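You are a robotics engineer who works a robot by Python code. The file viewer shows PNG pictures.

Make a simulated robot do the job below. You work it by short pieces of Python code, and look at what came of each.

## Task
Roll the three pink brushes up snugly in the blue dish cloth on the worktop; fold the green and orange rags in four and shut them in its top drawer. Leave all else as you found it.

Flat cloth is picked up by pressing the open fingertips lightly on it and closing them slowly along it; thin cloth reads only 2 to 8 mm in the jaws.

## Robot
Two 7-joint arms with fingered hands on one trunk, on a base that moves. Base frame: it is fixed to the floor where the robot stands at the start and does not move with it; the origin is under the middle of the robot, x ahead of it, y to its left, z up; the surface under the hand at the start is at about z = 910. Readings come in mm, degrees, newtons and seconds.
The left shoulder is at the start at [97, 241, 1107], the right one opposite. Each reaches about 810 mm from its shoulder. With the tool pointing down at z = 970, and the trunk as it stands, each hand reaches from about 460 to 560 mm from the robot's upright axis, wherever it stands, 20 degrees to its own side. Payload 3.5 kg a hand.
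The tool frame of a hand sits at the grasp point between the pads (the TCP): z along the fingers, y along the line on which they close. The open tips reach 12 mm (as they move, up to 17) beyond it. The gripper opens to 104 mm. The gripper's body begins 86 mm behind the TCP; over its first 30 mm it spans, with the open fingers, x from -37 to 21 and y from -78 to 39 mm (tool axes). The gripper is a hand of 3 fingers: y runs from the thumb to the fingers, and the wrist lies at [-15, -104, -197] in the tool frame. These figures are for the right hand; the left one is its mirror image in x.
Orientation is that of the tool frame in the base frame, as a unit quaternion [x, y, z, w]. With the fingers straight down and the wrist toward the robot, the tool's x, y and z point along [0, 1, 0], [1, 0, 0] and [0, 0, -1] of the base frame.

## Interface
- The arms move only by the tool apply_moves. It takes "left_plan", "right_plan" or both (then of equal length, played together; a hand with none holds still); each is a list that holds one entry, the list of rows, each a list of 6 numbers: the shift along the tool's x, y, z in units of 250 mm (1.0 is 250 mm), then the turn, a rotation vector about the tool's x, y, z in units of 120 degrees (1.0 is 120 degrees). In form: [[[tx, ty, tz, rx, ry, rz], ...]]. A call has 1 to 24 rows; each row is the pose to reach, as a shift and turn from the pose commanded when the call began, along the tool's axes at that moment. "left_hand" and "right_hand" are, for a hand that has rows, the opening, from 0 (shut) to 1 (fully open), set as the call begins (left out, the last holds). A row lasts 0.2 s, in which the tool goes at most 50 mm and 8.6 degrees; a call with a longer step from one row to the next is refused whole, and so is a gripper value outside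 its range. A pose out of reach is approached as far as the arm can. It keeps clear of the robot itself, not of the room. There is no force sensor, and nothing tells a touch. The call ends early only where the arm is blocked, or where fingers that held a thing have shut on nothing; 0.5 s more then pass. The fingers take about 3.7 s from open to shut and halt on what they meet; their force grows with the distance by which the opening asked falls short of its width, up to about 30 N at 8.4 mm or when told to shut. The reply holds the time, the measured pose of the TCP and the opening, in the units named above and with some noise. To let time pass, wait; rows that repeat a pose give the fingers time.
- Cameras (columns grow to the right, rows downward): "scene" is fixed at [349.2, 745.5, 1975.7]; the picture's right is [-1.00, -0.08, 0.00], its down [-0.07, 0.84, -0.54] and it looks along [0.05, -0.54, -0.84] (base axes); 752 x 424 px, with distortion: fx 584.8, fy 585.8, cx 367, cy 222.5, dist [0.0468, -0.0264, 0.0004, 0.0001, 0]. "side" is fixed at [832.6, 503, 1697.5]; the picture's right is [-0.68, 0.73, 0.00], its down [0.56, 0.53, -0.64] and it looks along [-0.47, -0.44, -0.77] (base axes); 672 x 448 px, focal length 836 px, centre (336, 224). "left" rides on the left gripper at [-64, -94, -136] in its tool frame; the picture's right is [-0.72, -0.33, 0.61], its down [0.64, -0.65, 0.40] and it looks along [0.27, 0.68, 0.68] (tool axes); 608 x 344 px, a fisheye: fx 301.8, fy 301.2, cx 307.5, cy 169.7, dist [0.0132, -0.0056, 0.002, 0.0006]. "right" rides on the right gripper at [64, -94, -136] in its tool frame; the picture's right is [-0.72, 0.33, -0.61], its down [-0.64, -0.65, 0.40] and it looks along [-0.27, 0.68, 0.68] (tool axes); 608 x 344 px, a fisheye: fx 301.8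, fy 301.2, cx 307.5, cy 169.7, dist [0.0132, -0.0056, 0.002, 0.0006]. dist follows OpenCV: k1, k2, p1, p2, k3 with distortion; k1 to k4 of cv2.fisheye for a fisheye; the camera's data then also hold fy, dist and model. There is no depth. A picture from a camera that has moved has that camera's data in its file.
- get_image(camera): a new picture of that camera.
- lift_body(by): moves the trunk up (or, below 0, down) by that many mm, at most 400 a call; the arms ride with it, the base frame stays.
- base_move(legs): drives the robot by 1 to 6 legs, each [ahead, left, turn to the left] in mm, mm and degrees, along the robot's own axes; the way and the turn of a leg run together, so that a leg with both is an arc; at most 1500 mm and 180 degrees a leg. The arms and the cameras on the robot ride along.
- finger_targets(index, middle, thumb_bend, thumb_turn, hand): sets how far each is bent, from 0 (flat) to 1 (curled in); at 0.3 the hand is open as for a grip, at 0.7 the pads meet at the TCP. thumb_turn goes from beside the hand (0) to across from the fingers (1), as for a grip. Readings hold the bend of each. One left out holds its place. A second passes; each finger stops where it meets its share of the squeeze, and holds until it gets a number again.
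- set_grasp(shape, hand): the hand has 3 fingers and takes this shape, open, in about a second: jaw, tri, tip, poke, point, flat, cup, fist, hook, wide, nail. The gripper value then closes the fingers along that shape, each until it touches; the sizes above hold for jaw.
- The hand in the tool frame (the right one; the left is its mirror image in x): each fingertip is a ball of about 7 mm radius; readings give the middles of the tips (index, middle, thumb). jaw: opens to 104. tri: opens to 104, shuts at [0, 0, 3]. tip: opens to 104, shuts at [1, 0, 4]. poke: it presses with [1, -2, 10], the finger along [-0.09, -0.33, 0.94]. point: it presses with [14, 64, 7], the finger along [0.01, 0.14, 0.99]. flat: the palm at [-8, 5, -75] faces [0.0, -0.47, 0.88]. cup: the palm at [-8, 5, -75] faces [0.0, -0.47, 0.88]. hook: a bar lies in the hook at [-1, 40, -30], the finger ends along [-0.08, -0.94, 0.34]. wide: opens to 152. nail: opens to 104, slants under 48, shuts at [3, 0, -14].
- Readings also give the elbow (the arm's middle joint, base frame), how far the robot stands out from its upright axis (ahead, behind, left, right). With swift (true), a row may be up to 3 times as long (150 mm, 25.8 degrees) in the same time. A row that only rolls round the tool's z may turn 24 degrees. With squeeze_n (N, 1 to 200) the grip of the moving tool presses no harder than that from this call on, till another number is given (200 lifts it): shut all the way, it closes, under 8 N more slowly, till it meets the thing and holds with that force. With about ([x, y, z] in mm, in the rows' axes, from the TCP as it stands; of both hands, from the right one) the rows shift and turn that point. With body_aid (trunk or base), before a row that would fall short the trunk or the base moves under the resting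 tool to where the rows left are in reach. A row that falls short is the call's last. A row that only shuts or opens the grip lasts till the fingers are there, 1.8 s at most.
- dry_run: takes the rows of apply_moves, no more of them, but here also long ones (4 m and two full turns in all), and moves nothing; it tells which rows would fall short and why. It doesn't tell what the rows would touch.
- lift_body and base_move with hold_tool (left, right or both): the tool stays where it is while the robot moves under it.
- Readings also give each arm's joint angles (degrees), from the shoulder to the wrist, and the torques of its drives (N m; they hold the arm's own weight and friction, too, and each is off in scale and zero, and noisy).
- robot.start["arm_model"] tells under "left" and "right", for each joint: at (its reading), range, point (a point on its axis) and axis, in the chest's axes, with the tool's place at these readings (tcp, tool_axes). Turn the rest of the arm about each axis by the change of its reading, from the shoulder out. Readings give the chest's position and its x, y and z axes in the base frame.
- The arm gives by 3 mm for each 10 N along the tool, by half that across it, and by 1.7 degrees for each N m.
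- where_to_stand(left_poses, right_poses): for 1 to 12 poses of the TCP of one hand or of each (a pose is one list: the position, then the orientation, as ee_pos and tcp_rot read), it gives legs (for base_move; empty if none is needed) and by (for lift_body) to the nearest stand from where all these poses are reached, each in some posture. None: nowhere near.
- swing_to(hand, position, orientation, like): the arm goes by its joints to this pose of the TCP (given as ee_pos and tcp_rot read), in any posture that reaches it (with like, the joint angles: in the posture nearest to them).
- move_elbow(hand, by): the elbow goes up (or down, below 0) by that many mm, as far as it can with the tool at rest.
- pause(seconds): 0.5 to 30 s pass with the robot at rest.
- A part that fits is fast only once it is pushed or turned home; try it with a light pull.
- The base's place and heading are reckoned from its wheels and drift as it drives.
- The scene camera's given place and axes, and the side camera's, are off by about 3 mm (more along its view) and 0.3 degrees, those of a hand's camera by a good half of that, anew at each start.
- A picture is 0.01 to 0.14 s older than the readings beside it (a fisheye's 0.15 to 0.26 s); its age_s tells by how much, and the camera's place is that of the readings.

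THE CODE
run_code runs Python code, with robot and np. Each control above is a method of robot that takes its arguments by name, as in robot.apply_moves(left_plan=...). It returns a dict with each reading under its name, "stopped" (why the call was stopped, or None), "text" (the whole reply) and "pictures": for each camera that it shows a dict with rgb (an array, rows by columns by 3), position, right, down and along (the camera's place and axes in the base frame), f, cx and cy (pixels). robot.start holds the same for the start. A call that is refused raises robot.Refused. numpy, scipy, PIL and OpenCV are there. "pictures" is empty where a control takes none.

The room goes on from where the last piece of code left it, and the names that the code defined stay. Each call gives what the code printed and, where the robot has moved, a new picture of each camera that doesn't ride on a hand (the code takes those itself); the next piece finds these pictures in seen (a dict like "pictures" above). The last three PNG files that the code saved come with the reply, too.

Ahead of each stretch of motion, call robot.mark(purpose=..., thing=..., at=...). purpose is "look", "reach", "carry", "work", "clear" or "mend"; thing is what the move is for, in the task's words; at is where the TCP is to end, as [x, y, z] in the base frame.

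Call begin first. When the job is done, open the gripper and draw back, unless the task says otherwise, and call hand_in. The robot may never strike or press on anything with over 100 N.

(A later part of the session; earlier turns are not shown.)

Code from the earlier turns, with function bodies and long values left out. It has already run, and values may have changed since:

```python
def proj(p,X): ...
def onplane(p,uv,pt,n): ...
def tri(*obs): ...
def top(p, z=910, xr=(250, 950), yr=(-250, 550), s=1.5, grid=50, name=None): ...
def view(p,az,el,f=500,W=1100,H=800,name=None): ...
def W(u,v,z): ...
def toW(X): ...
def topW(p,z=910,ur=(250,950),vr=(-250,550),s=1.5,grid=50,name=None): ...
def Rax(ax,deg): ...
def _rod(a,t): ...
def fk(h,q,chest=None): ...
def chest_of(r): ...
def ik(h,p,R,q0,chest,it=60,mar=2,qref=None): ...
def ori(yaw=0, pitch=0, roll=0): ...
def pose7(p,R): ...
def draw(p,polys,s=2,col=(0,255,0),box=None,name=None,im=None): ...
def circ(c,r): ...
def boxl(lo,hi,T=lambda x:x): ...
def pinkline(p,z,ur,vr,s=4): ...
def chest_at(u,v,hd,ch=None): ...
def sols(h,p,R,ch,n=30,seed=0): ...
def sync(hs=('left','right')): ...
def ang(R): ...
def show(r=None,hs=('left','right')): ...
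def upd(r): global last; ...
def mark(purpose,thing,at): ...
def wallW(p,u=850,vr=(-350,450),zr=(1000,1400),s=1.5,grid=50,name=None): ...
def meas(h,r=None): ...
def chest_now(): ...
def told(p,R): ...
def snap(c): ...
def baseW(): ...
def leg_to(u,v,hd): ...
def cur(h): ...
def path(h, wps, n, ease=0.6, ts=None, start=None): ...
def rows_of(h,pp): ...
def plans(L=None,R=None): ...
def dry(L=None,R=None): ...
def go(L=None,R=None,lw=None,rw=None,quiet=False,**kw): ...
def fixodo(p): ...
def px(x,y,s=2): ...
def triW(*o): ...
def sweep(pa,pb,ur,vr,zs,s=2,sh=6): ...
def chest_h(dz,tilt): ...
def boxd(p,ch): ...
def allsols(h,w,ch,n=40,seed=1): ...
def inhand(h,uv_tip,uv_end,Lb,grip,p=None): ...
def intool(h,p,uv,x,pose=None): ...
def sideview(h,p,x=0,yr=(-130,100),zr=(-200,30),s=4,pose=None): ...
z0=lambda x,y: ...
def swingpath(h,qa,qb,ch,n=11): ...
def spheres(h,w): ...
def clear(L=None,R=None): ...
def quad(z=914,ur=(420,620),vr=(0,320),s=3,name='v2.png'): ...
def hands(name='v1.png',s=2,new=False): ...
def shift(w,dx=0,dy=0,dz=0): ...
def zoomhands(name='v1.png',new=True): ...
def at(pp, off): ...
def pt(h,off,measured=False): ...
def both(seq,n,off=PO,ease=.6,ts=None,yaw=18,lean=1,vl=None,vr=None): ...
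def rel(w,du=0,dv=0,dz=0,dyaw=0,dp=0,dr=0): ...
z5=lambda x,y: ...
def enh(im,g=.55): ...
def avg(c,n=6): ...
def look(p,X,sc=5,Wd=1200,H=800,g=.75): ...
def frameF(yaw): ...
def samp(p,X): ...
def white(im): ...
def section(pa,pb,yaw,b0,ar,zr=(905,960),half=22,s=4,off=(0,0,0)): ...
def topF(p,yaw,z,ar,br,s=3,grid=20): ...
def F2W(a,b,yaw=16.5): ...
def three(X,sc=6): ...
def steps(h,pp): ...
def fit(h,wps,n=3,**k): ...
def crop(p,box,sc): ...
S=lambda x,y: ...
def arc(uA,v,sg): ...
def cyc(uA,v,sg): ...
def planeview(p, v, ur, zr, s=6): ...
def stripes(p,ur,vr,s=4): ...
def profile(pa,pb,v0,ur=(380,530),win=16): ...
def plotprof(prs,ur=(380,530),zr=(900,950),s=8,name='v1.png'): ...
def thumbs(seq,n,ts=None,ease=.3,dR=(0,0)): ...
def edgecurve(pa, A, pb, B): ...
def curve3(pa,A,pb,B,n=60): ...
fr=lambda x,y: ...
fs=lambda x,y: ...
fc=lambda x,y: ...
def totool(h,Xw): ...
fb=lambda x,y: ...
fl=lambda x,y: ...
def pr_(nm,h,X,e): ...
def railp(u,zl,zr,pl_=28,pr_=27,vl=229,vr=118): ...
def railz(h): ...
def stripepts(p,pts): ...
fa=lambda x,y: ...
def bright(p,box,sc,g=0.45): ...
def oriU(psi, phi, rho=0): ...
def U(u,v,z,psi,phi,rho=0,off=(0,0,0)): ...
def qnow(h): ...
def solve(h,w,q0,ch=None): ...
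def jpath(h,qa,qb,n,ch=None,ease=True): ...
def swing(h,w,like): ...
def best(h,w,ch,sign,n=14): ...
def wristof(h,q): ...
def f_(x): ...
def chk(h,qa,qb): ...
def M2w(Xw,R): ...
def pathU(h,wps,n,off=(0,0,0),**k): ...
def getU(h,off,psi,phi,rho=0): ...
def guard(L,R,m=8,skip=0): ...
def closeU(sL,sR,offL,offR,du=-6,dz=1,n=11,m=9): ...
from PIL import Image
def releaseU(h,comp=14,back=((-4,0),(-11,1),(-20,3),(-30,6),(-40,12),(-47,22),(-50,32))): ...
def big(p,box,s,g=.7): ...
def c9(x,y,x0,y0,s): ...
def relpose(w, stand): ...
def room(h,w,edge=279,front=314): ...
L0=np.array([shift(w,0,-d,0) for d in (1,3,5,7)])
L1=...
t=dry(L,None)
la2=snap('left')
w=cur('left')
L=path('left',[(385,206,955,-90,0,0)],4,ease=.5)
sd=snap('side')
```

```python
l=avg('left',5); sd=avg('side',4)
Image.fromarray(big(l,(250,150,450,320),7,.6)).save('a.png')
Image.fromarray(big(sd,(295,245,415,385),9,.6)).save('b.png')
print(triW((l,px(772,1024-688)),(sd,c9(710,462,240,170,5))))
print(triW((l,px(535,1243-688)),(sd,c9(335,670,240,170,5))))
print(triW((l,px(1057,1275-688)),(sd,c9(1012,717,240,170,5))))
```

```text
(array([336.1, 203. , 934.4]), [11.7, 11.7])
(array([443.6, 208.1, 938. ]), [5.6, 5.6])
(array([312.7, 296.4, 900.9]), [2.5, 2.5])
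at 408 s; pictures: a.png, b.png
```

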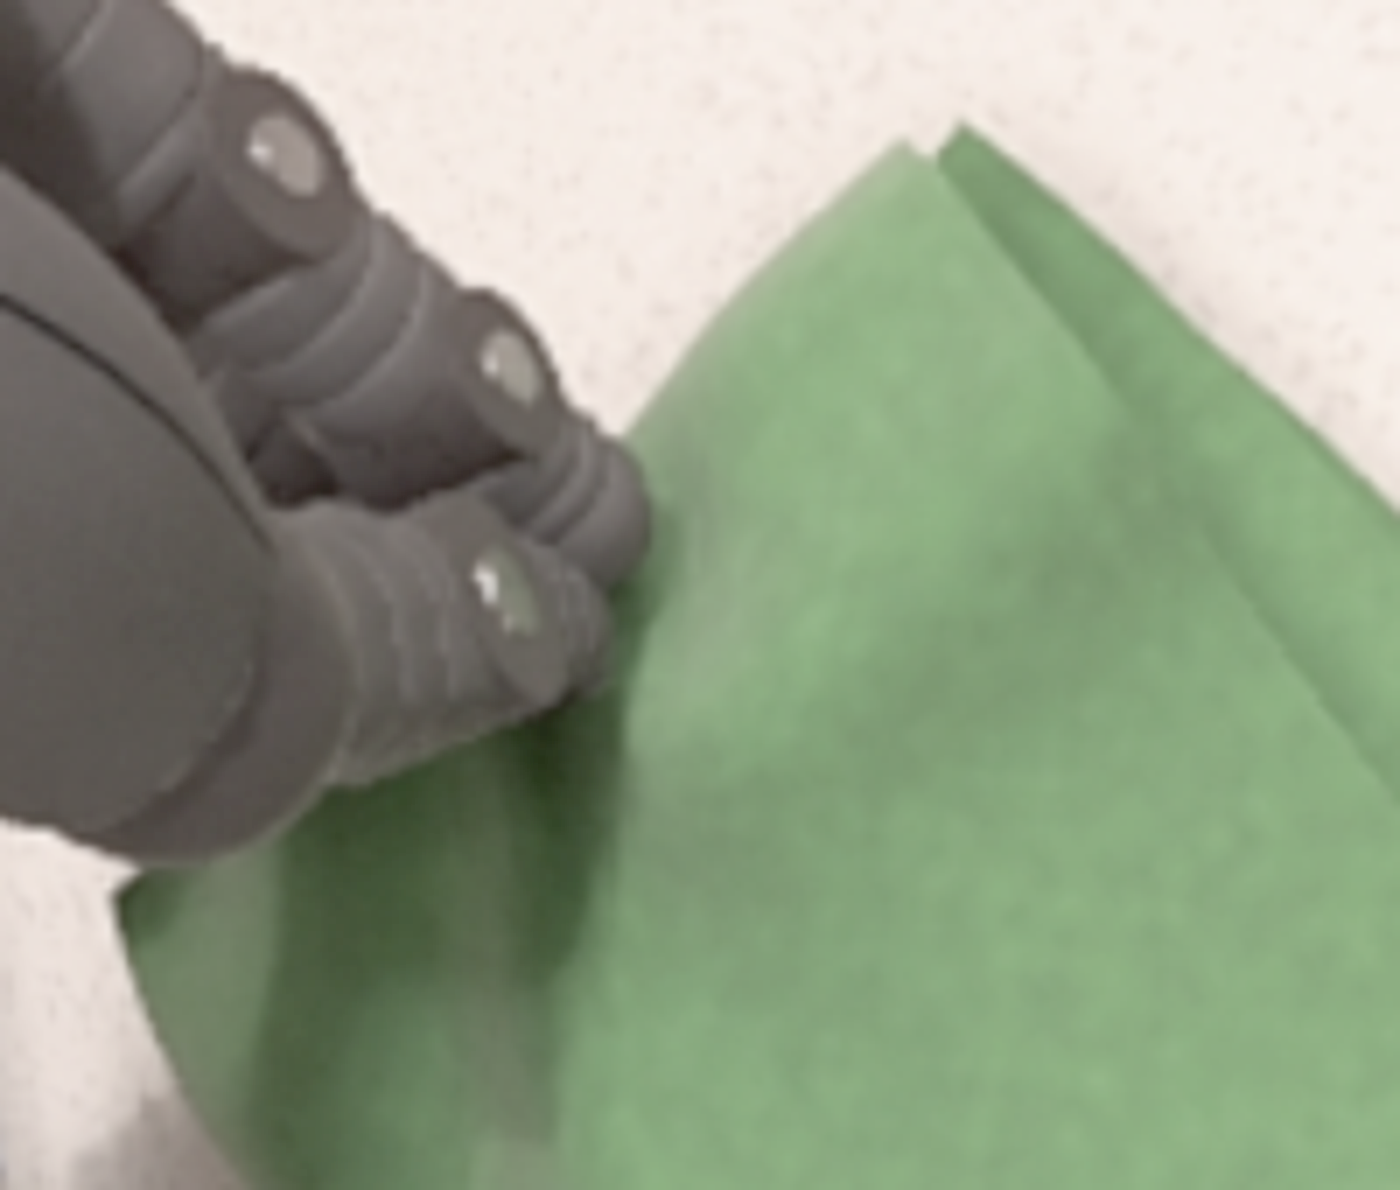

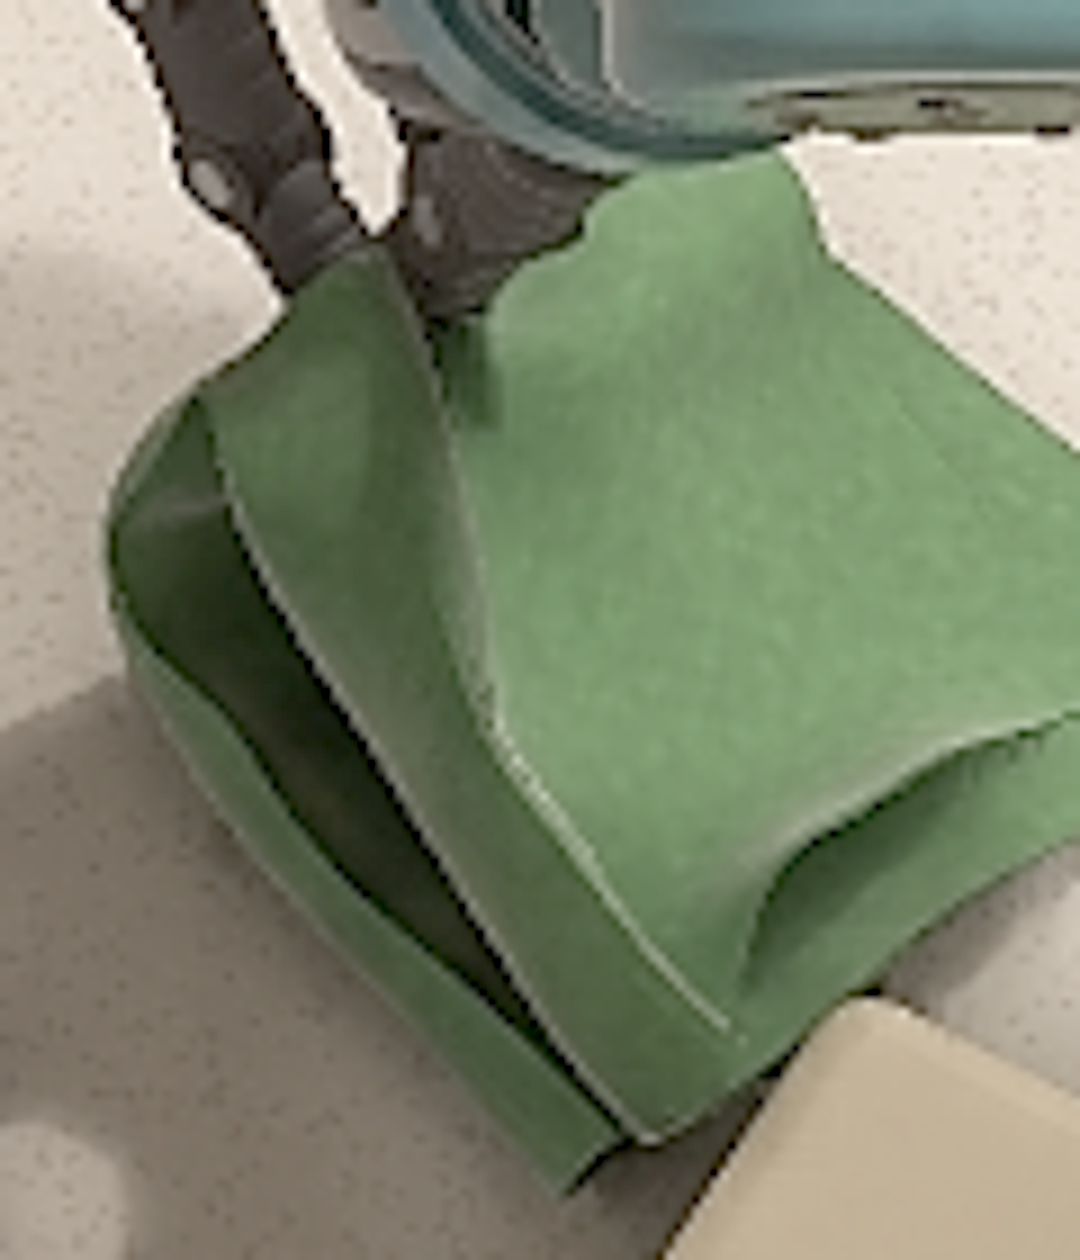

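```python
mark('mend','green rag',W(385,191,934))
L=path('left',[(386,196,942,-90,-1.5,-.5),(386,190,932,-90,-2.5,-1)],5,ease=.6)
go(L,None,quiet=True)
L=np.array([rel(cur('left'),dv=d,dz=z) for d,z in [(0,0),(0,0),(0.5,1),(1,3),(1.5,6),(2,8),(2,8)]])
go(L,None,lw=35)
sc=snap('scene'); sd=snap('side')
Image.fromarray(sd['rgb']).crop((240,170,480,410)).resize((1200,1200),Image.LANCZOS).save('b.png')
hands('h.png',new=True)
quad(918,(280,480),(80,340),3)
```

```text
t 411.3 stopped: None base [-265.6, 192.9, -26.8] chest [-196.5, 154.5, 1113.0] [0.8716, -0.4409, -0.2143]
  left W [386.4 192.4 940. ] ypr [-90.   -2.4  -1. ] err [0.4 0.4 0. ] w 34.5 q [104.5, 36.1, -86.9, 51.8, 118.8, -77.2, -60.1] elb [ 155.5  417.5 1120. ]
     tips [[-5.6, 24.0, 4.1], [11.0, 24.5, 4.2], [0.8, -25.5, 3.4]] bend [0.57, 0.56, 0.57, 1.0] tq [15.42, -1.43, 5.04, 0.23, 0.47, 0.08, -0.01]
at 411 s; pictures: scene, side, b.png, h.png, v2.png
```

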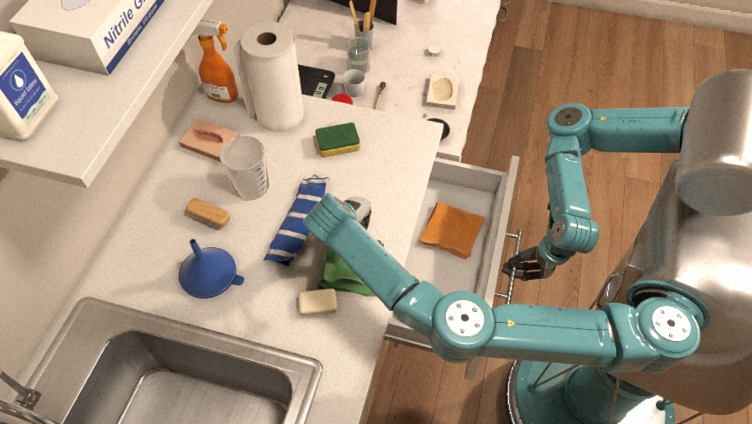

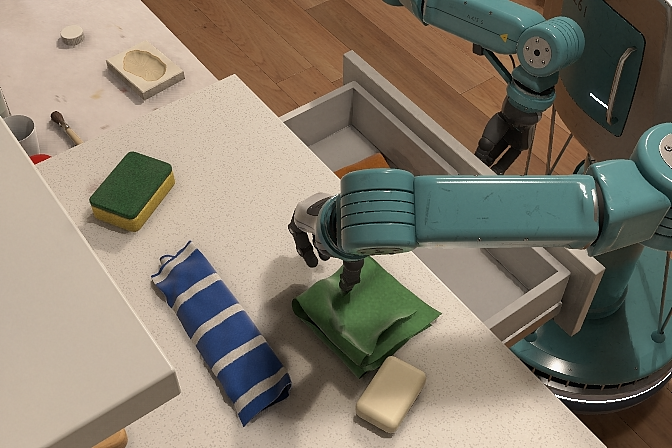

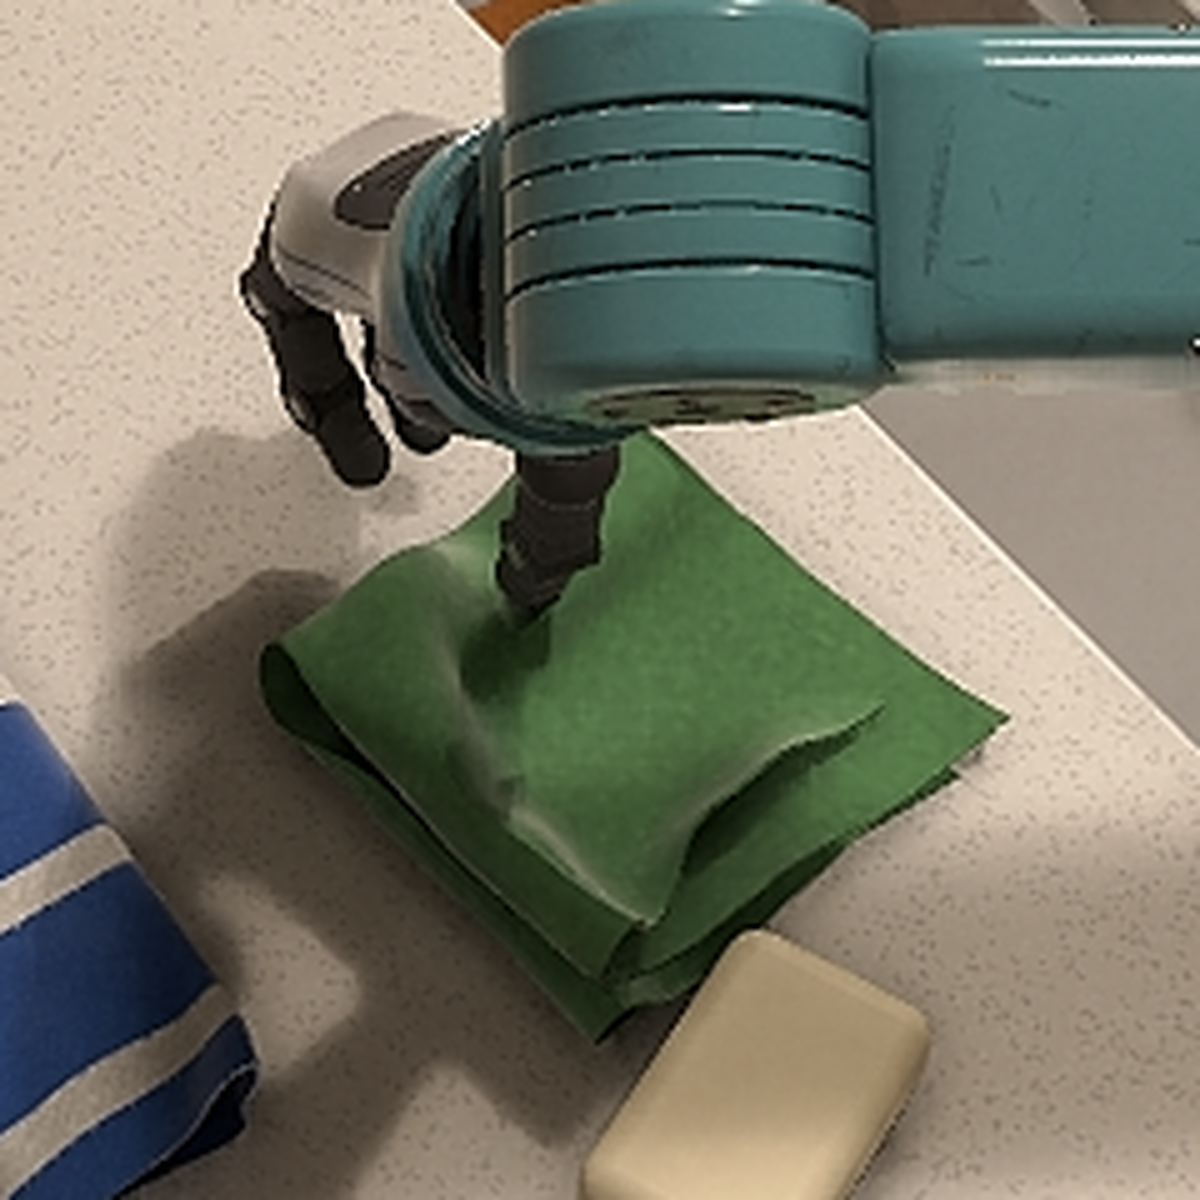

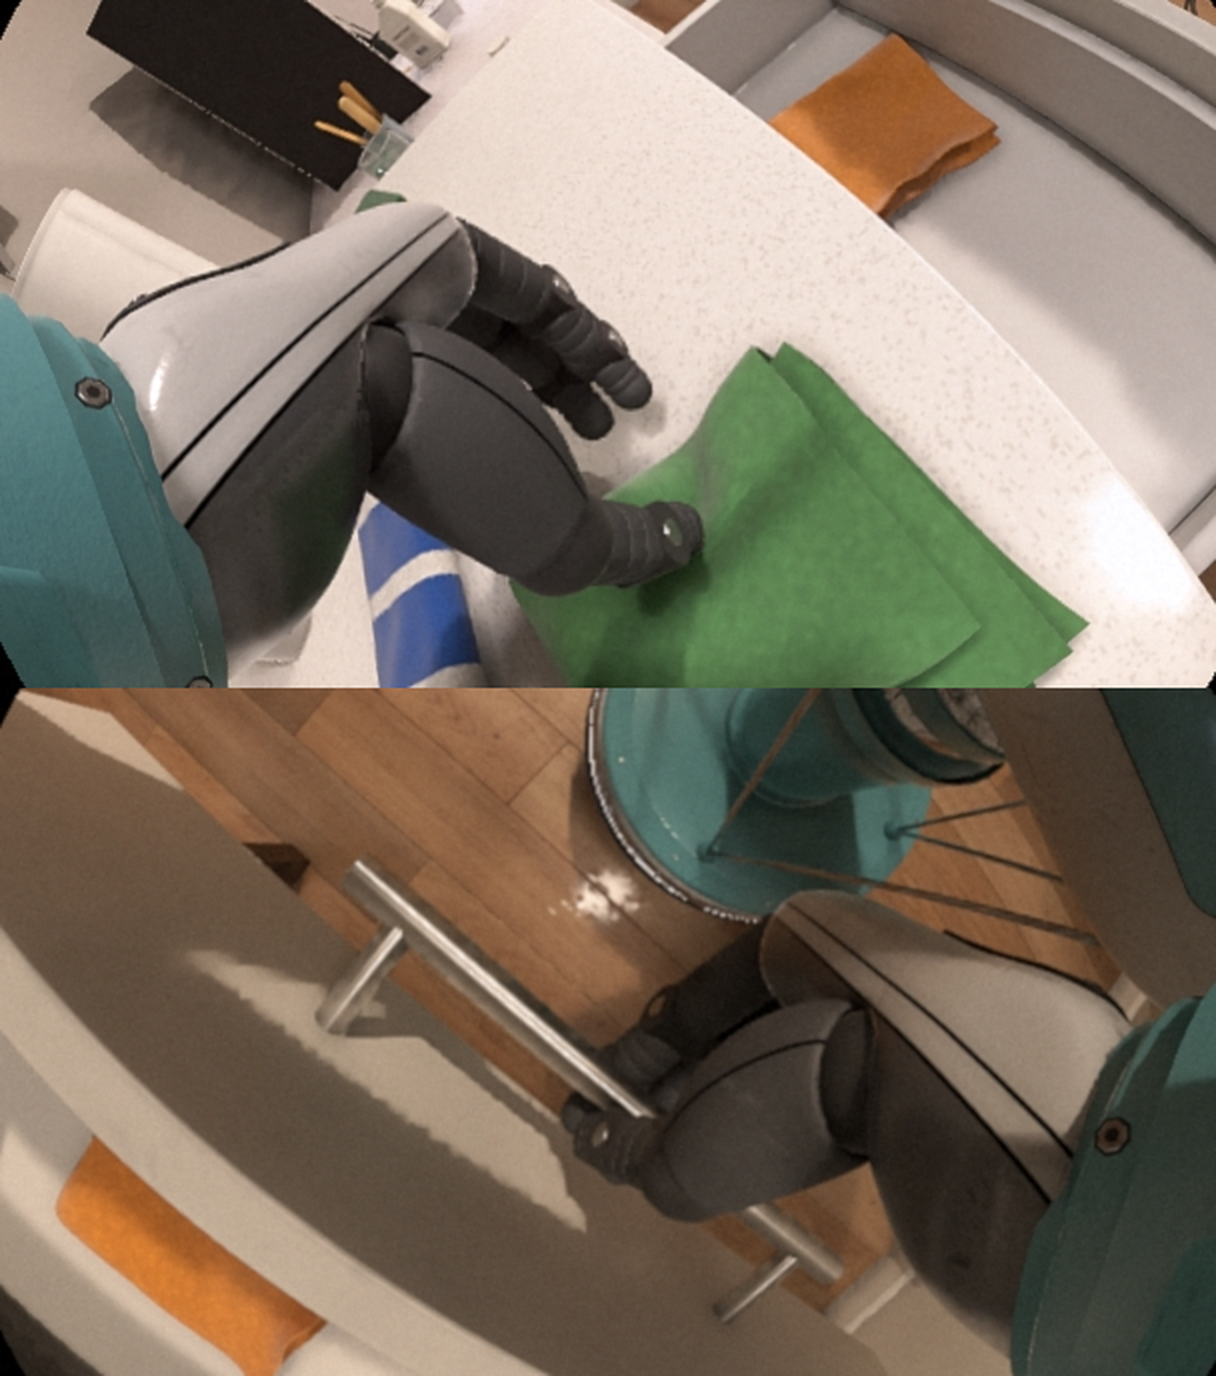

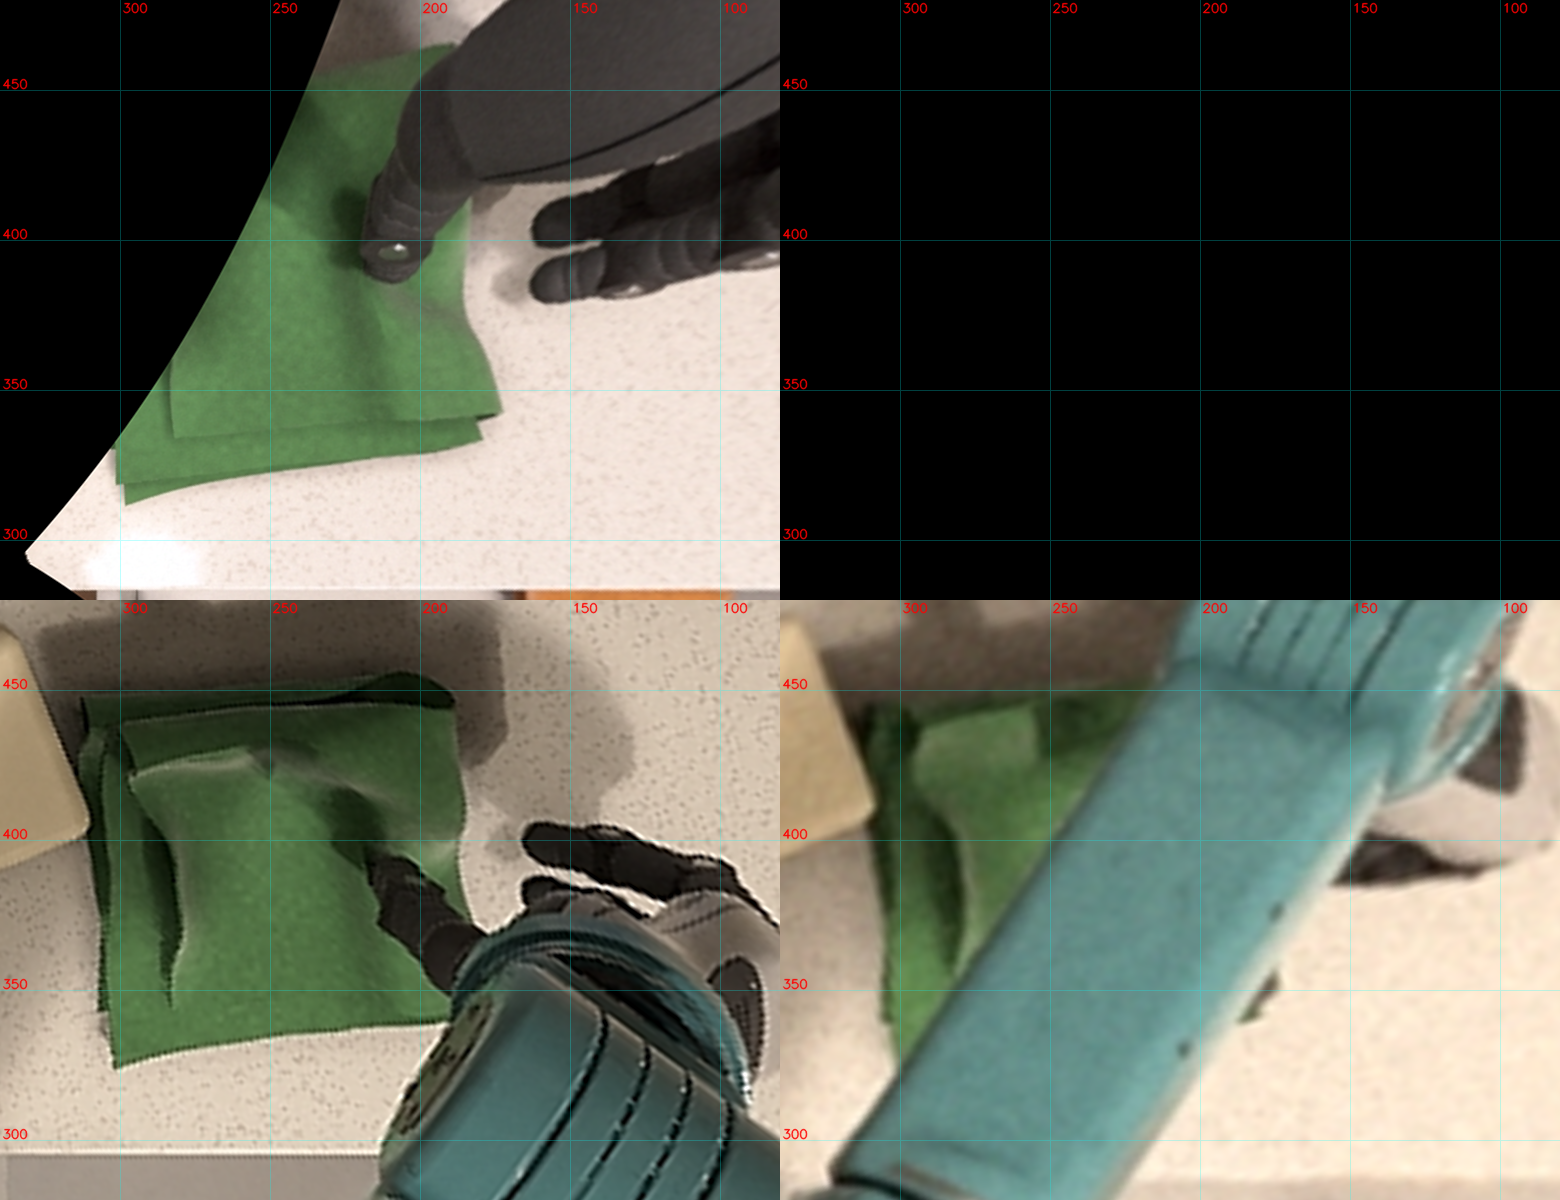

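```python
L=path('left',[(392,198,931,-84,-2.5,-1),(392,199,920.0,-84,-2.5,-1)],5,ease=.6)
mark('mend','green rag',W(*L[-1][:3]))
go(L,None)
la2=snap('left')
w=cur('left')
L=np.array([shift(w,0,-d,0) for d in [2.3,4.6,7,9.3,11.6,14,16,17.5,18,18]])
go(L,None,lw=0,squeeze_n=14)
mark('carry','green rag',W(202,135,791))
L=path('left',[(390,216,955,-85,0,0)],4,ease=.5)
go(L,None)
sc=snap('scene'); sd=snap('side')
Image.fromarray(sd['rgb']).crop((240,170,480,410)).resize((1200,1200),Image.LANCZOS).save('b.png')
Image.fromarray(np.vstack([la2['rgb'],snap('left')['rgb']])).resize((1216,1376),Image.LANCZOS).save('h.png')
```

```text
t 412.6 stopped: None base [-265.6, 192.9, -26.8] chest [-197.0, 154.5, 1113.1] [0.8717, -0.4409, -0.2137]
  left W [391.7 198.1 922.9] ypr [-84.1  -2.2  -1. ] err [-0.3 -0.9  2.9] w 35.1 q [102.6, 38.3, -86.9, 54.8, 116.8, -72.3, -55.1] elb [ 153.5  428.3 1111. ]
     tips [[-5.6, 24.0, 4.1], [11.0, 24.5, 4.2], [0.8, -25.5, 3.4]] bend [0.57, 0.57, 0.56, 1.0] tq [11.55, -1.29, 3.52, 0.55, -0.02, -0.03, -0.06]
t 414.8 stopped: None base [-265.6, 192.9, -26.8] chest [-197.0, 154.5, 1113.0] [0.8718, -0.4408, -0.2138]
  left W [390.1 215.3 923.8] ypr [-84.1  -2.3  -0.9] err [-0.  -1.6  3. ] w 0.0 q [102.3, 40.8, -86.3, 56.3, 116.7, -73.1, -55.9] elb [ 149.1  440.7 1111. ]
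     tips [[-5.4, 1.3, 4.3], [11.0, 3.9, 3.7], [1.5, -11.7, 3.2]] bend [0.7, 0.71, 0.69, 1.0] tq [11.14, -1.09, 2.93, 0.68, -0.2, -0.01, -0.03]
t 416.1 stopped: None base [-265.6, 192.9, -26.8] chest [-196.4, 154.5, 1113.0] [0.8716, -0.4409, -0.2143]
  left W [390.4 215.8 954.9] ypr [-84.9  -0.1  -0. ] err [ 0.4 -0.2 -0.1] w 0.0 q [104.3, 41.8, -83.9, 57.0, 117.2, -75.2, -56.0] elb [ 146.9  446.4 1120. ]
     tips [[-5.4, 1.3, 4.3], [11.0, 3.9, 3.7], [0.9, -11.9, 3.4]] bend [0.7, 0.71, 0.69, 1.0] tq [14.83, -1.52, 5.35, 0.48, 0.5, 0.25, -0.03]
at 416 s; pictures: scene, side, b.png, h.png
```

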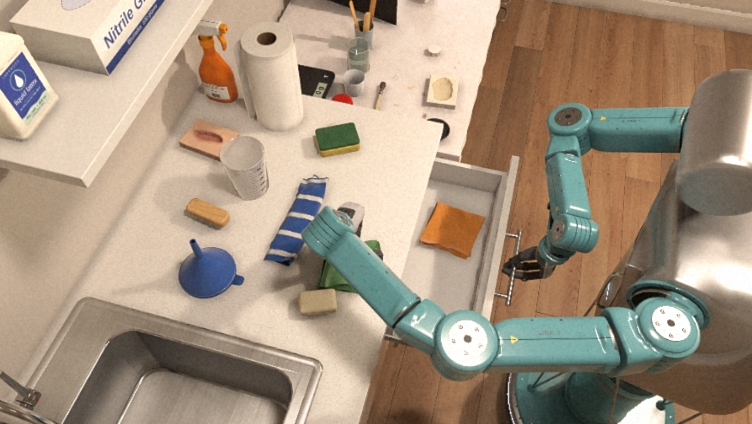

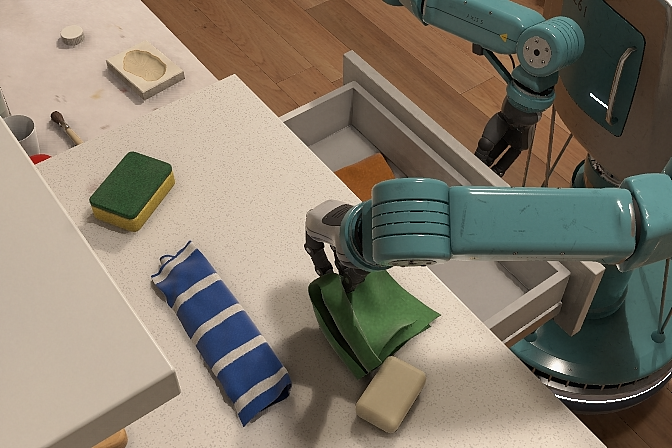

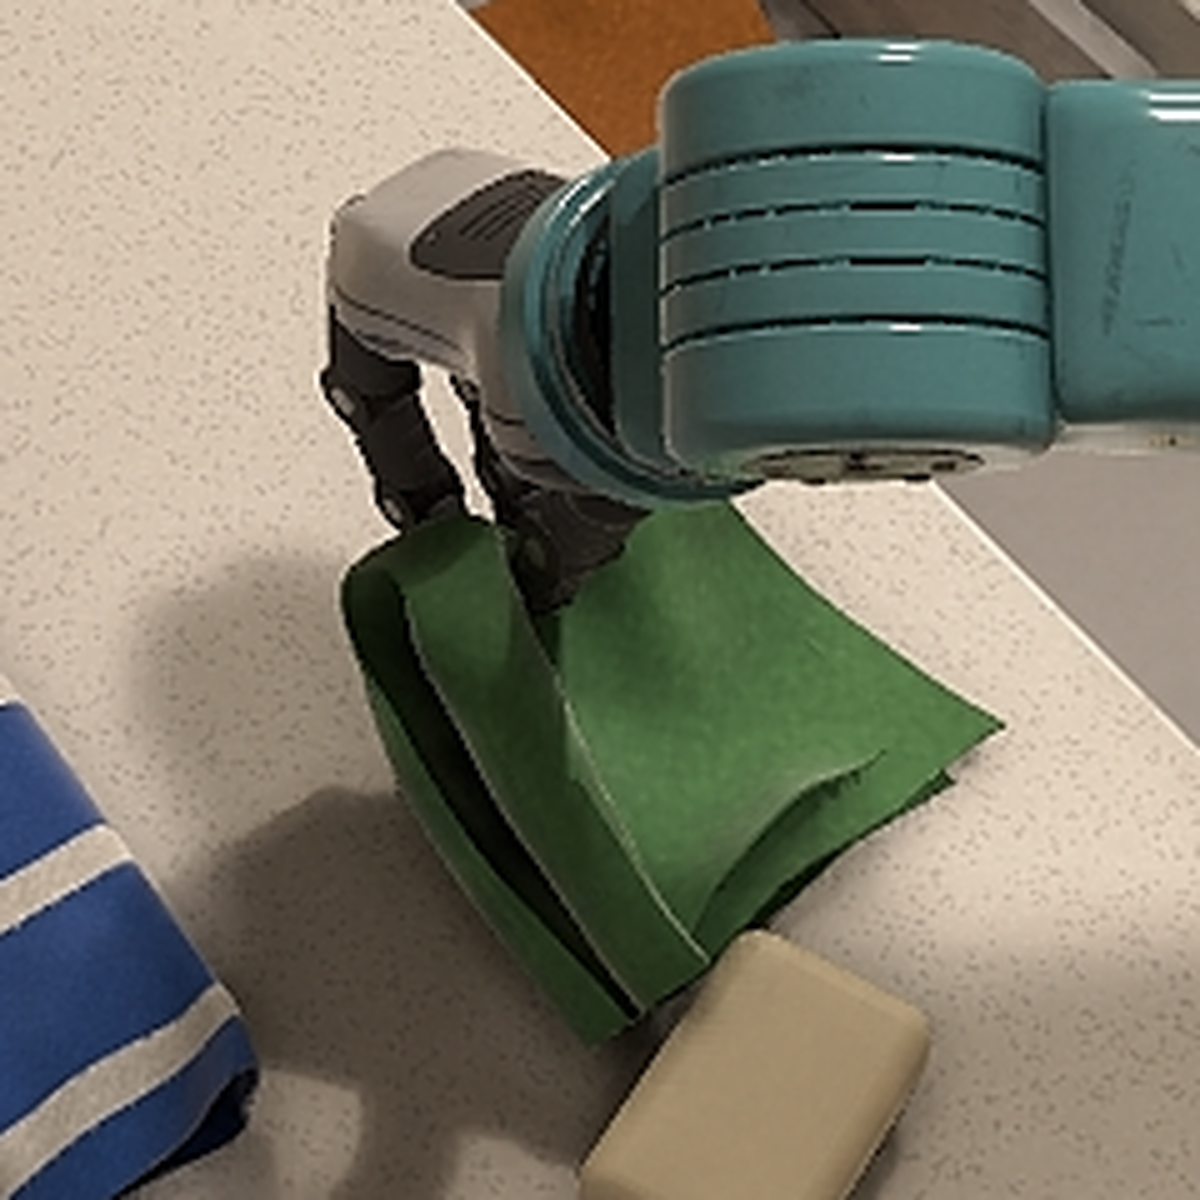

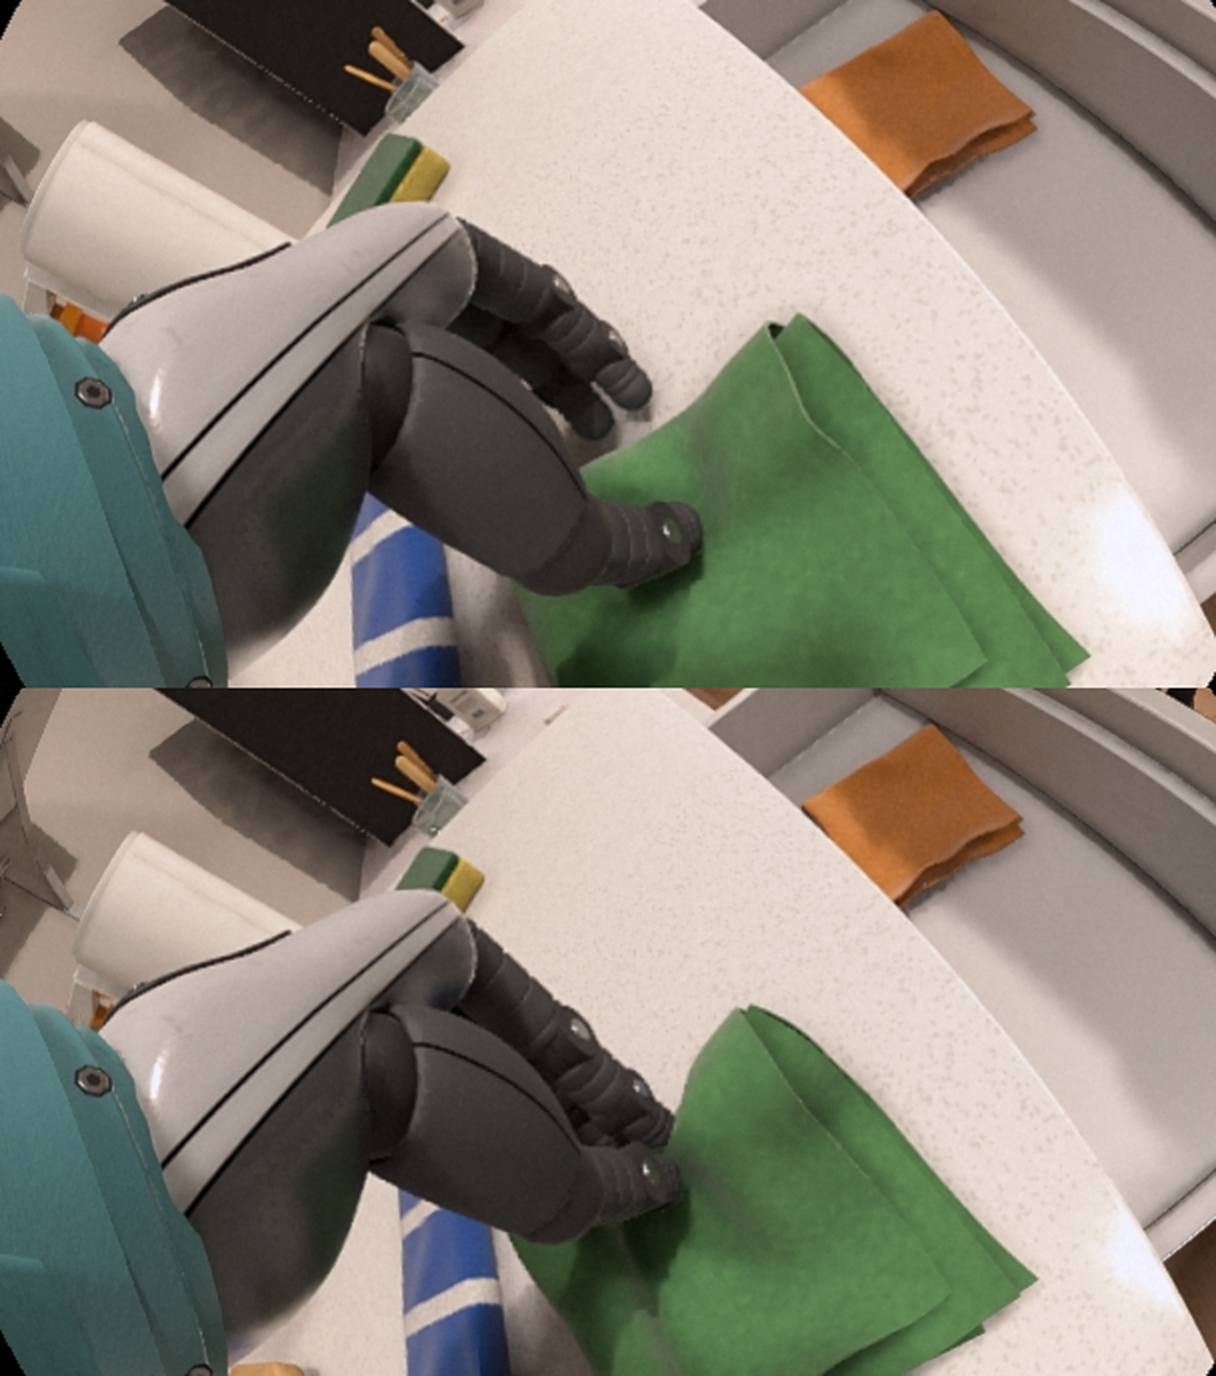

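```python
L=path('left',[(388,234,1012,-87,0,0),(358,246,1050,-89,0,0),(270,252,1056,-90,0,0),(206,252,1034,-90,0,0),(202,252,935,-90,0,0)],18,ease=.5)
guard(L,None); print(steps('left',L)); t=dry(L,None); assert 'every row' in t['text']
go(L,None)
sc=snap('scene'); sd=snap('side')
Image.fromarray(sc['rgb']).resize((1504,848),Image.LANCZOS).save('a.png')
Image.fromarray(sd['rgb']).resize((1344,896),Image.LANCZOS).save('b.png')
hands('h.png',new=True)
```

```text
clear {'hands': (181, 17, (9, 6))}
(np.float64(31.455988554042307), np.float64(0.9643438657608538))
DRY: every row is in reach
left fingertips at the last pose, as now bent (base frame): [[244.0, 216.0, 931.0], [260.0, 210.0, 931.0], [253.0, 227.0, 931.0]]
t 420.3 stopped: None base [-265.6, 192.9, -26.8] chest [-196.4, 154.4, 1113.0] [0.8716, -0.4409, -0.2143]
  left W [202.6 251.7 934.7] ypr [-89.8   0.   -0.3] err [ 0.6 -0.3 -0.3] w 0.0 q [103.8, 74.1, -87.1, 115.3, 113.7, -63.1, -36.9] elb [  46.8  582.1 1113.1]
     tips [[-5.4, 1.3, 4.3], [11.0, 3.9, 3.7], [1.9, -12.6, 2.8]] bend [0.7, 0.71, 0.69, 1.0] tq [8.76, -2.22, 5.99, 0.11, 0.35, 0.33, 0.04]
at 421 s; pictures: scene, side, a.png, b.png, h.png
```

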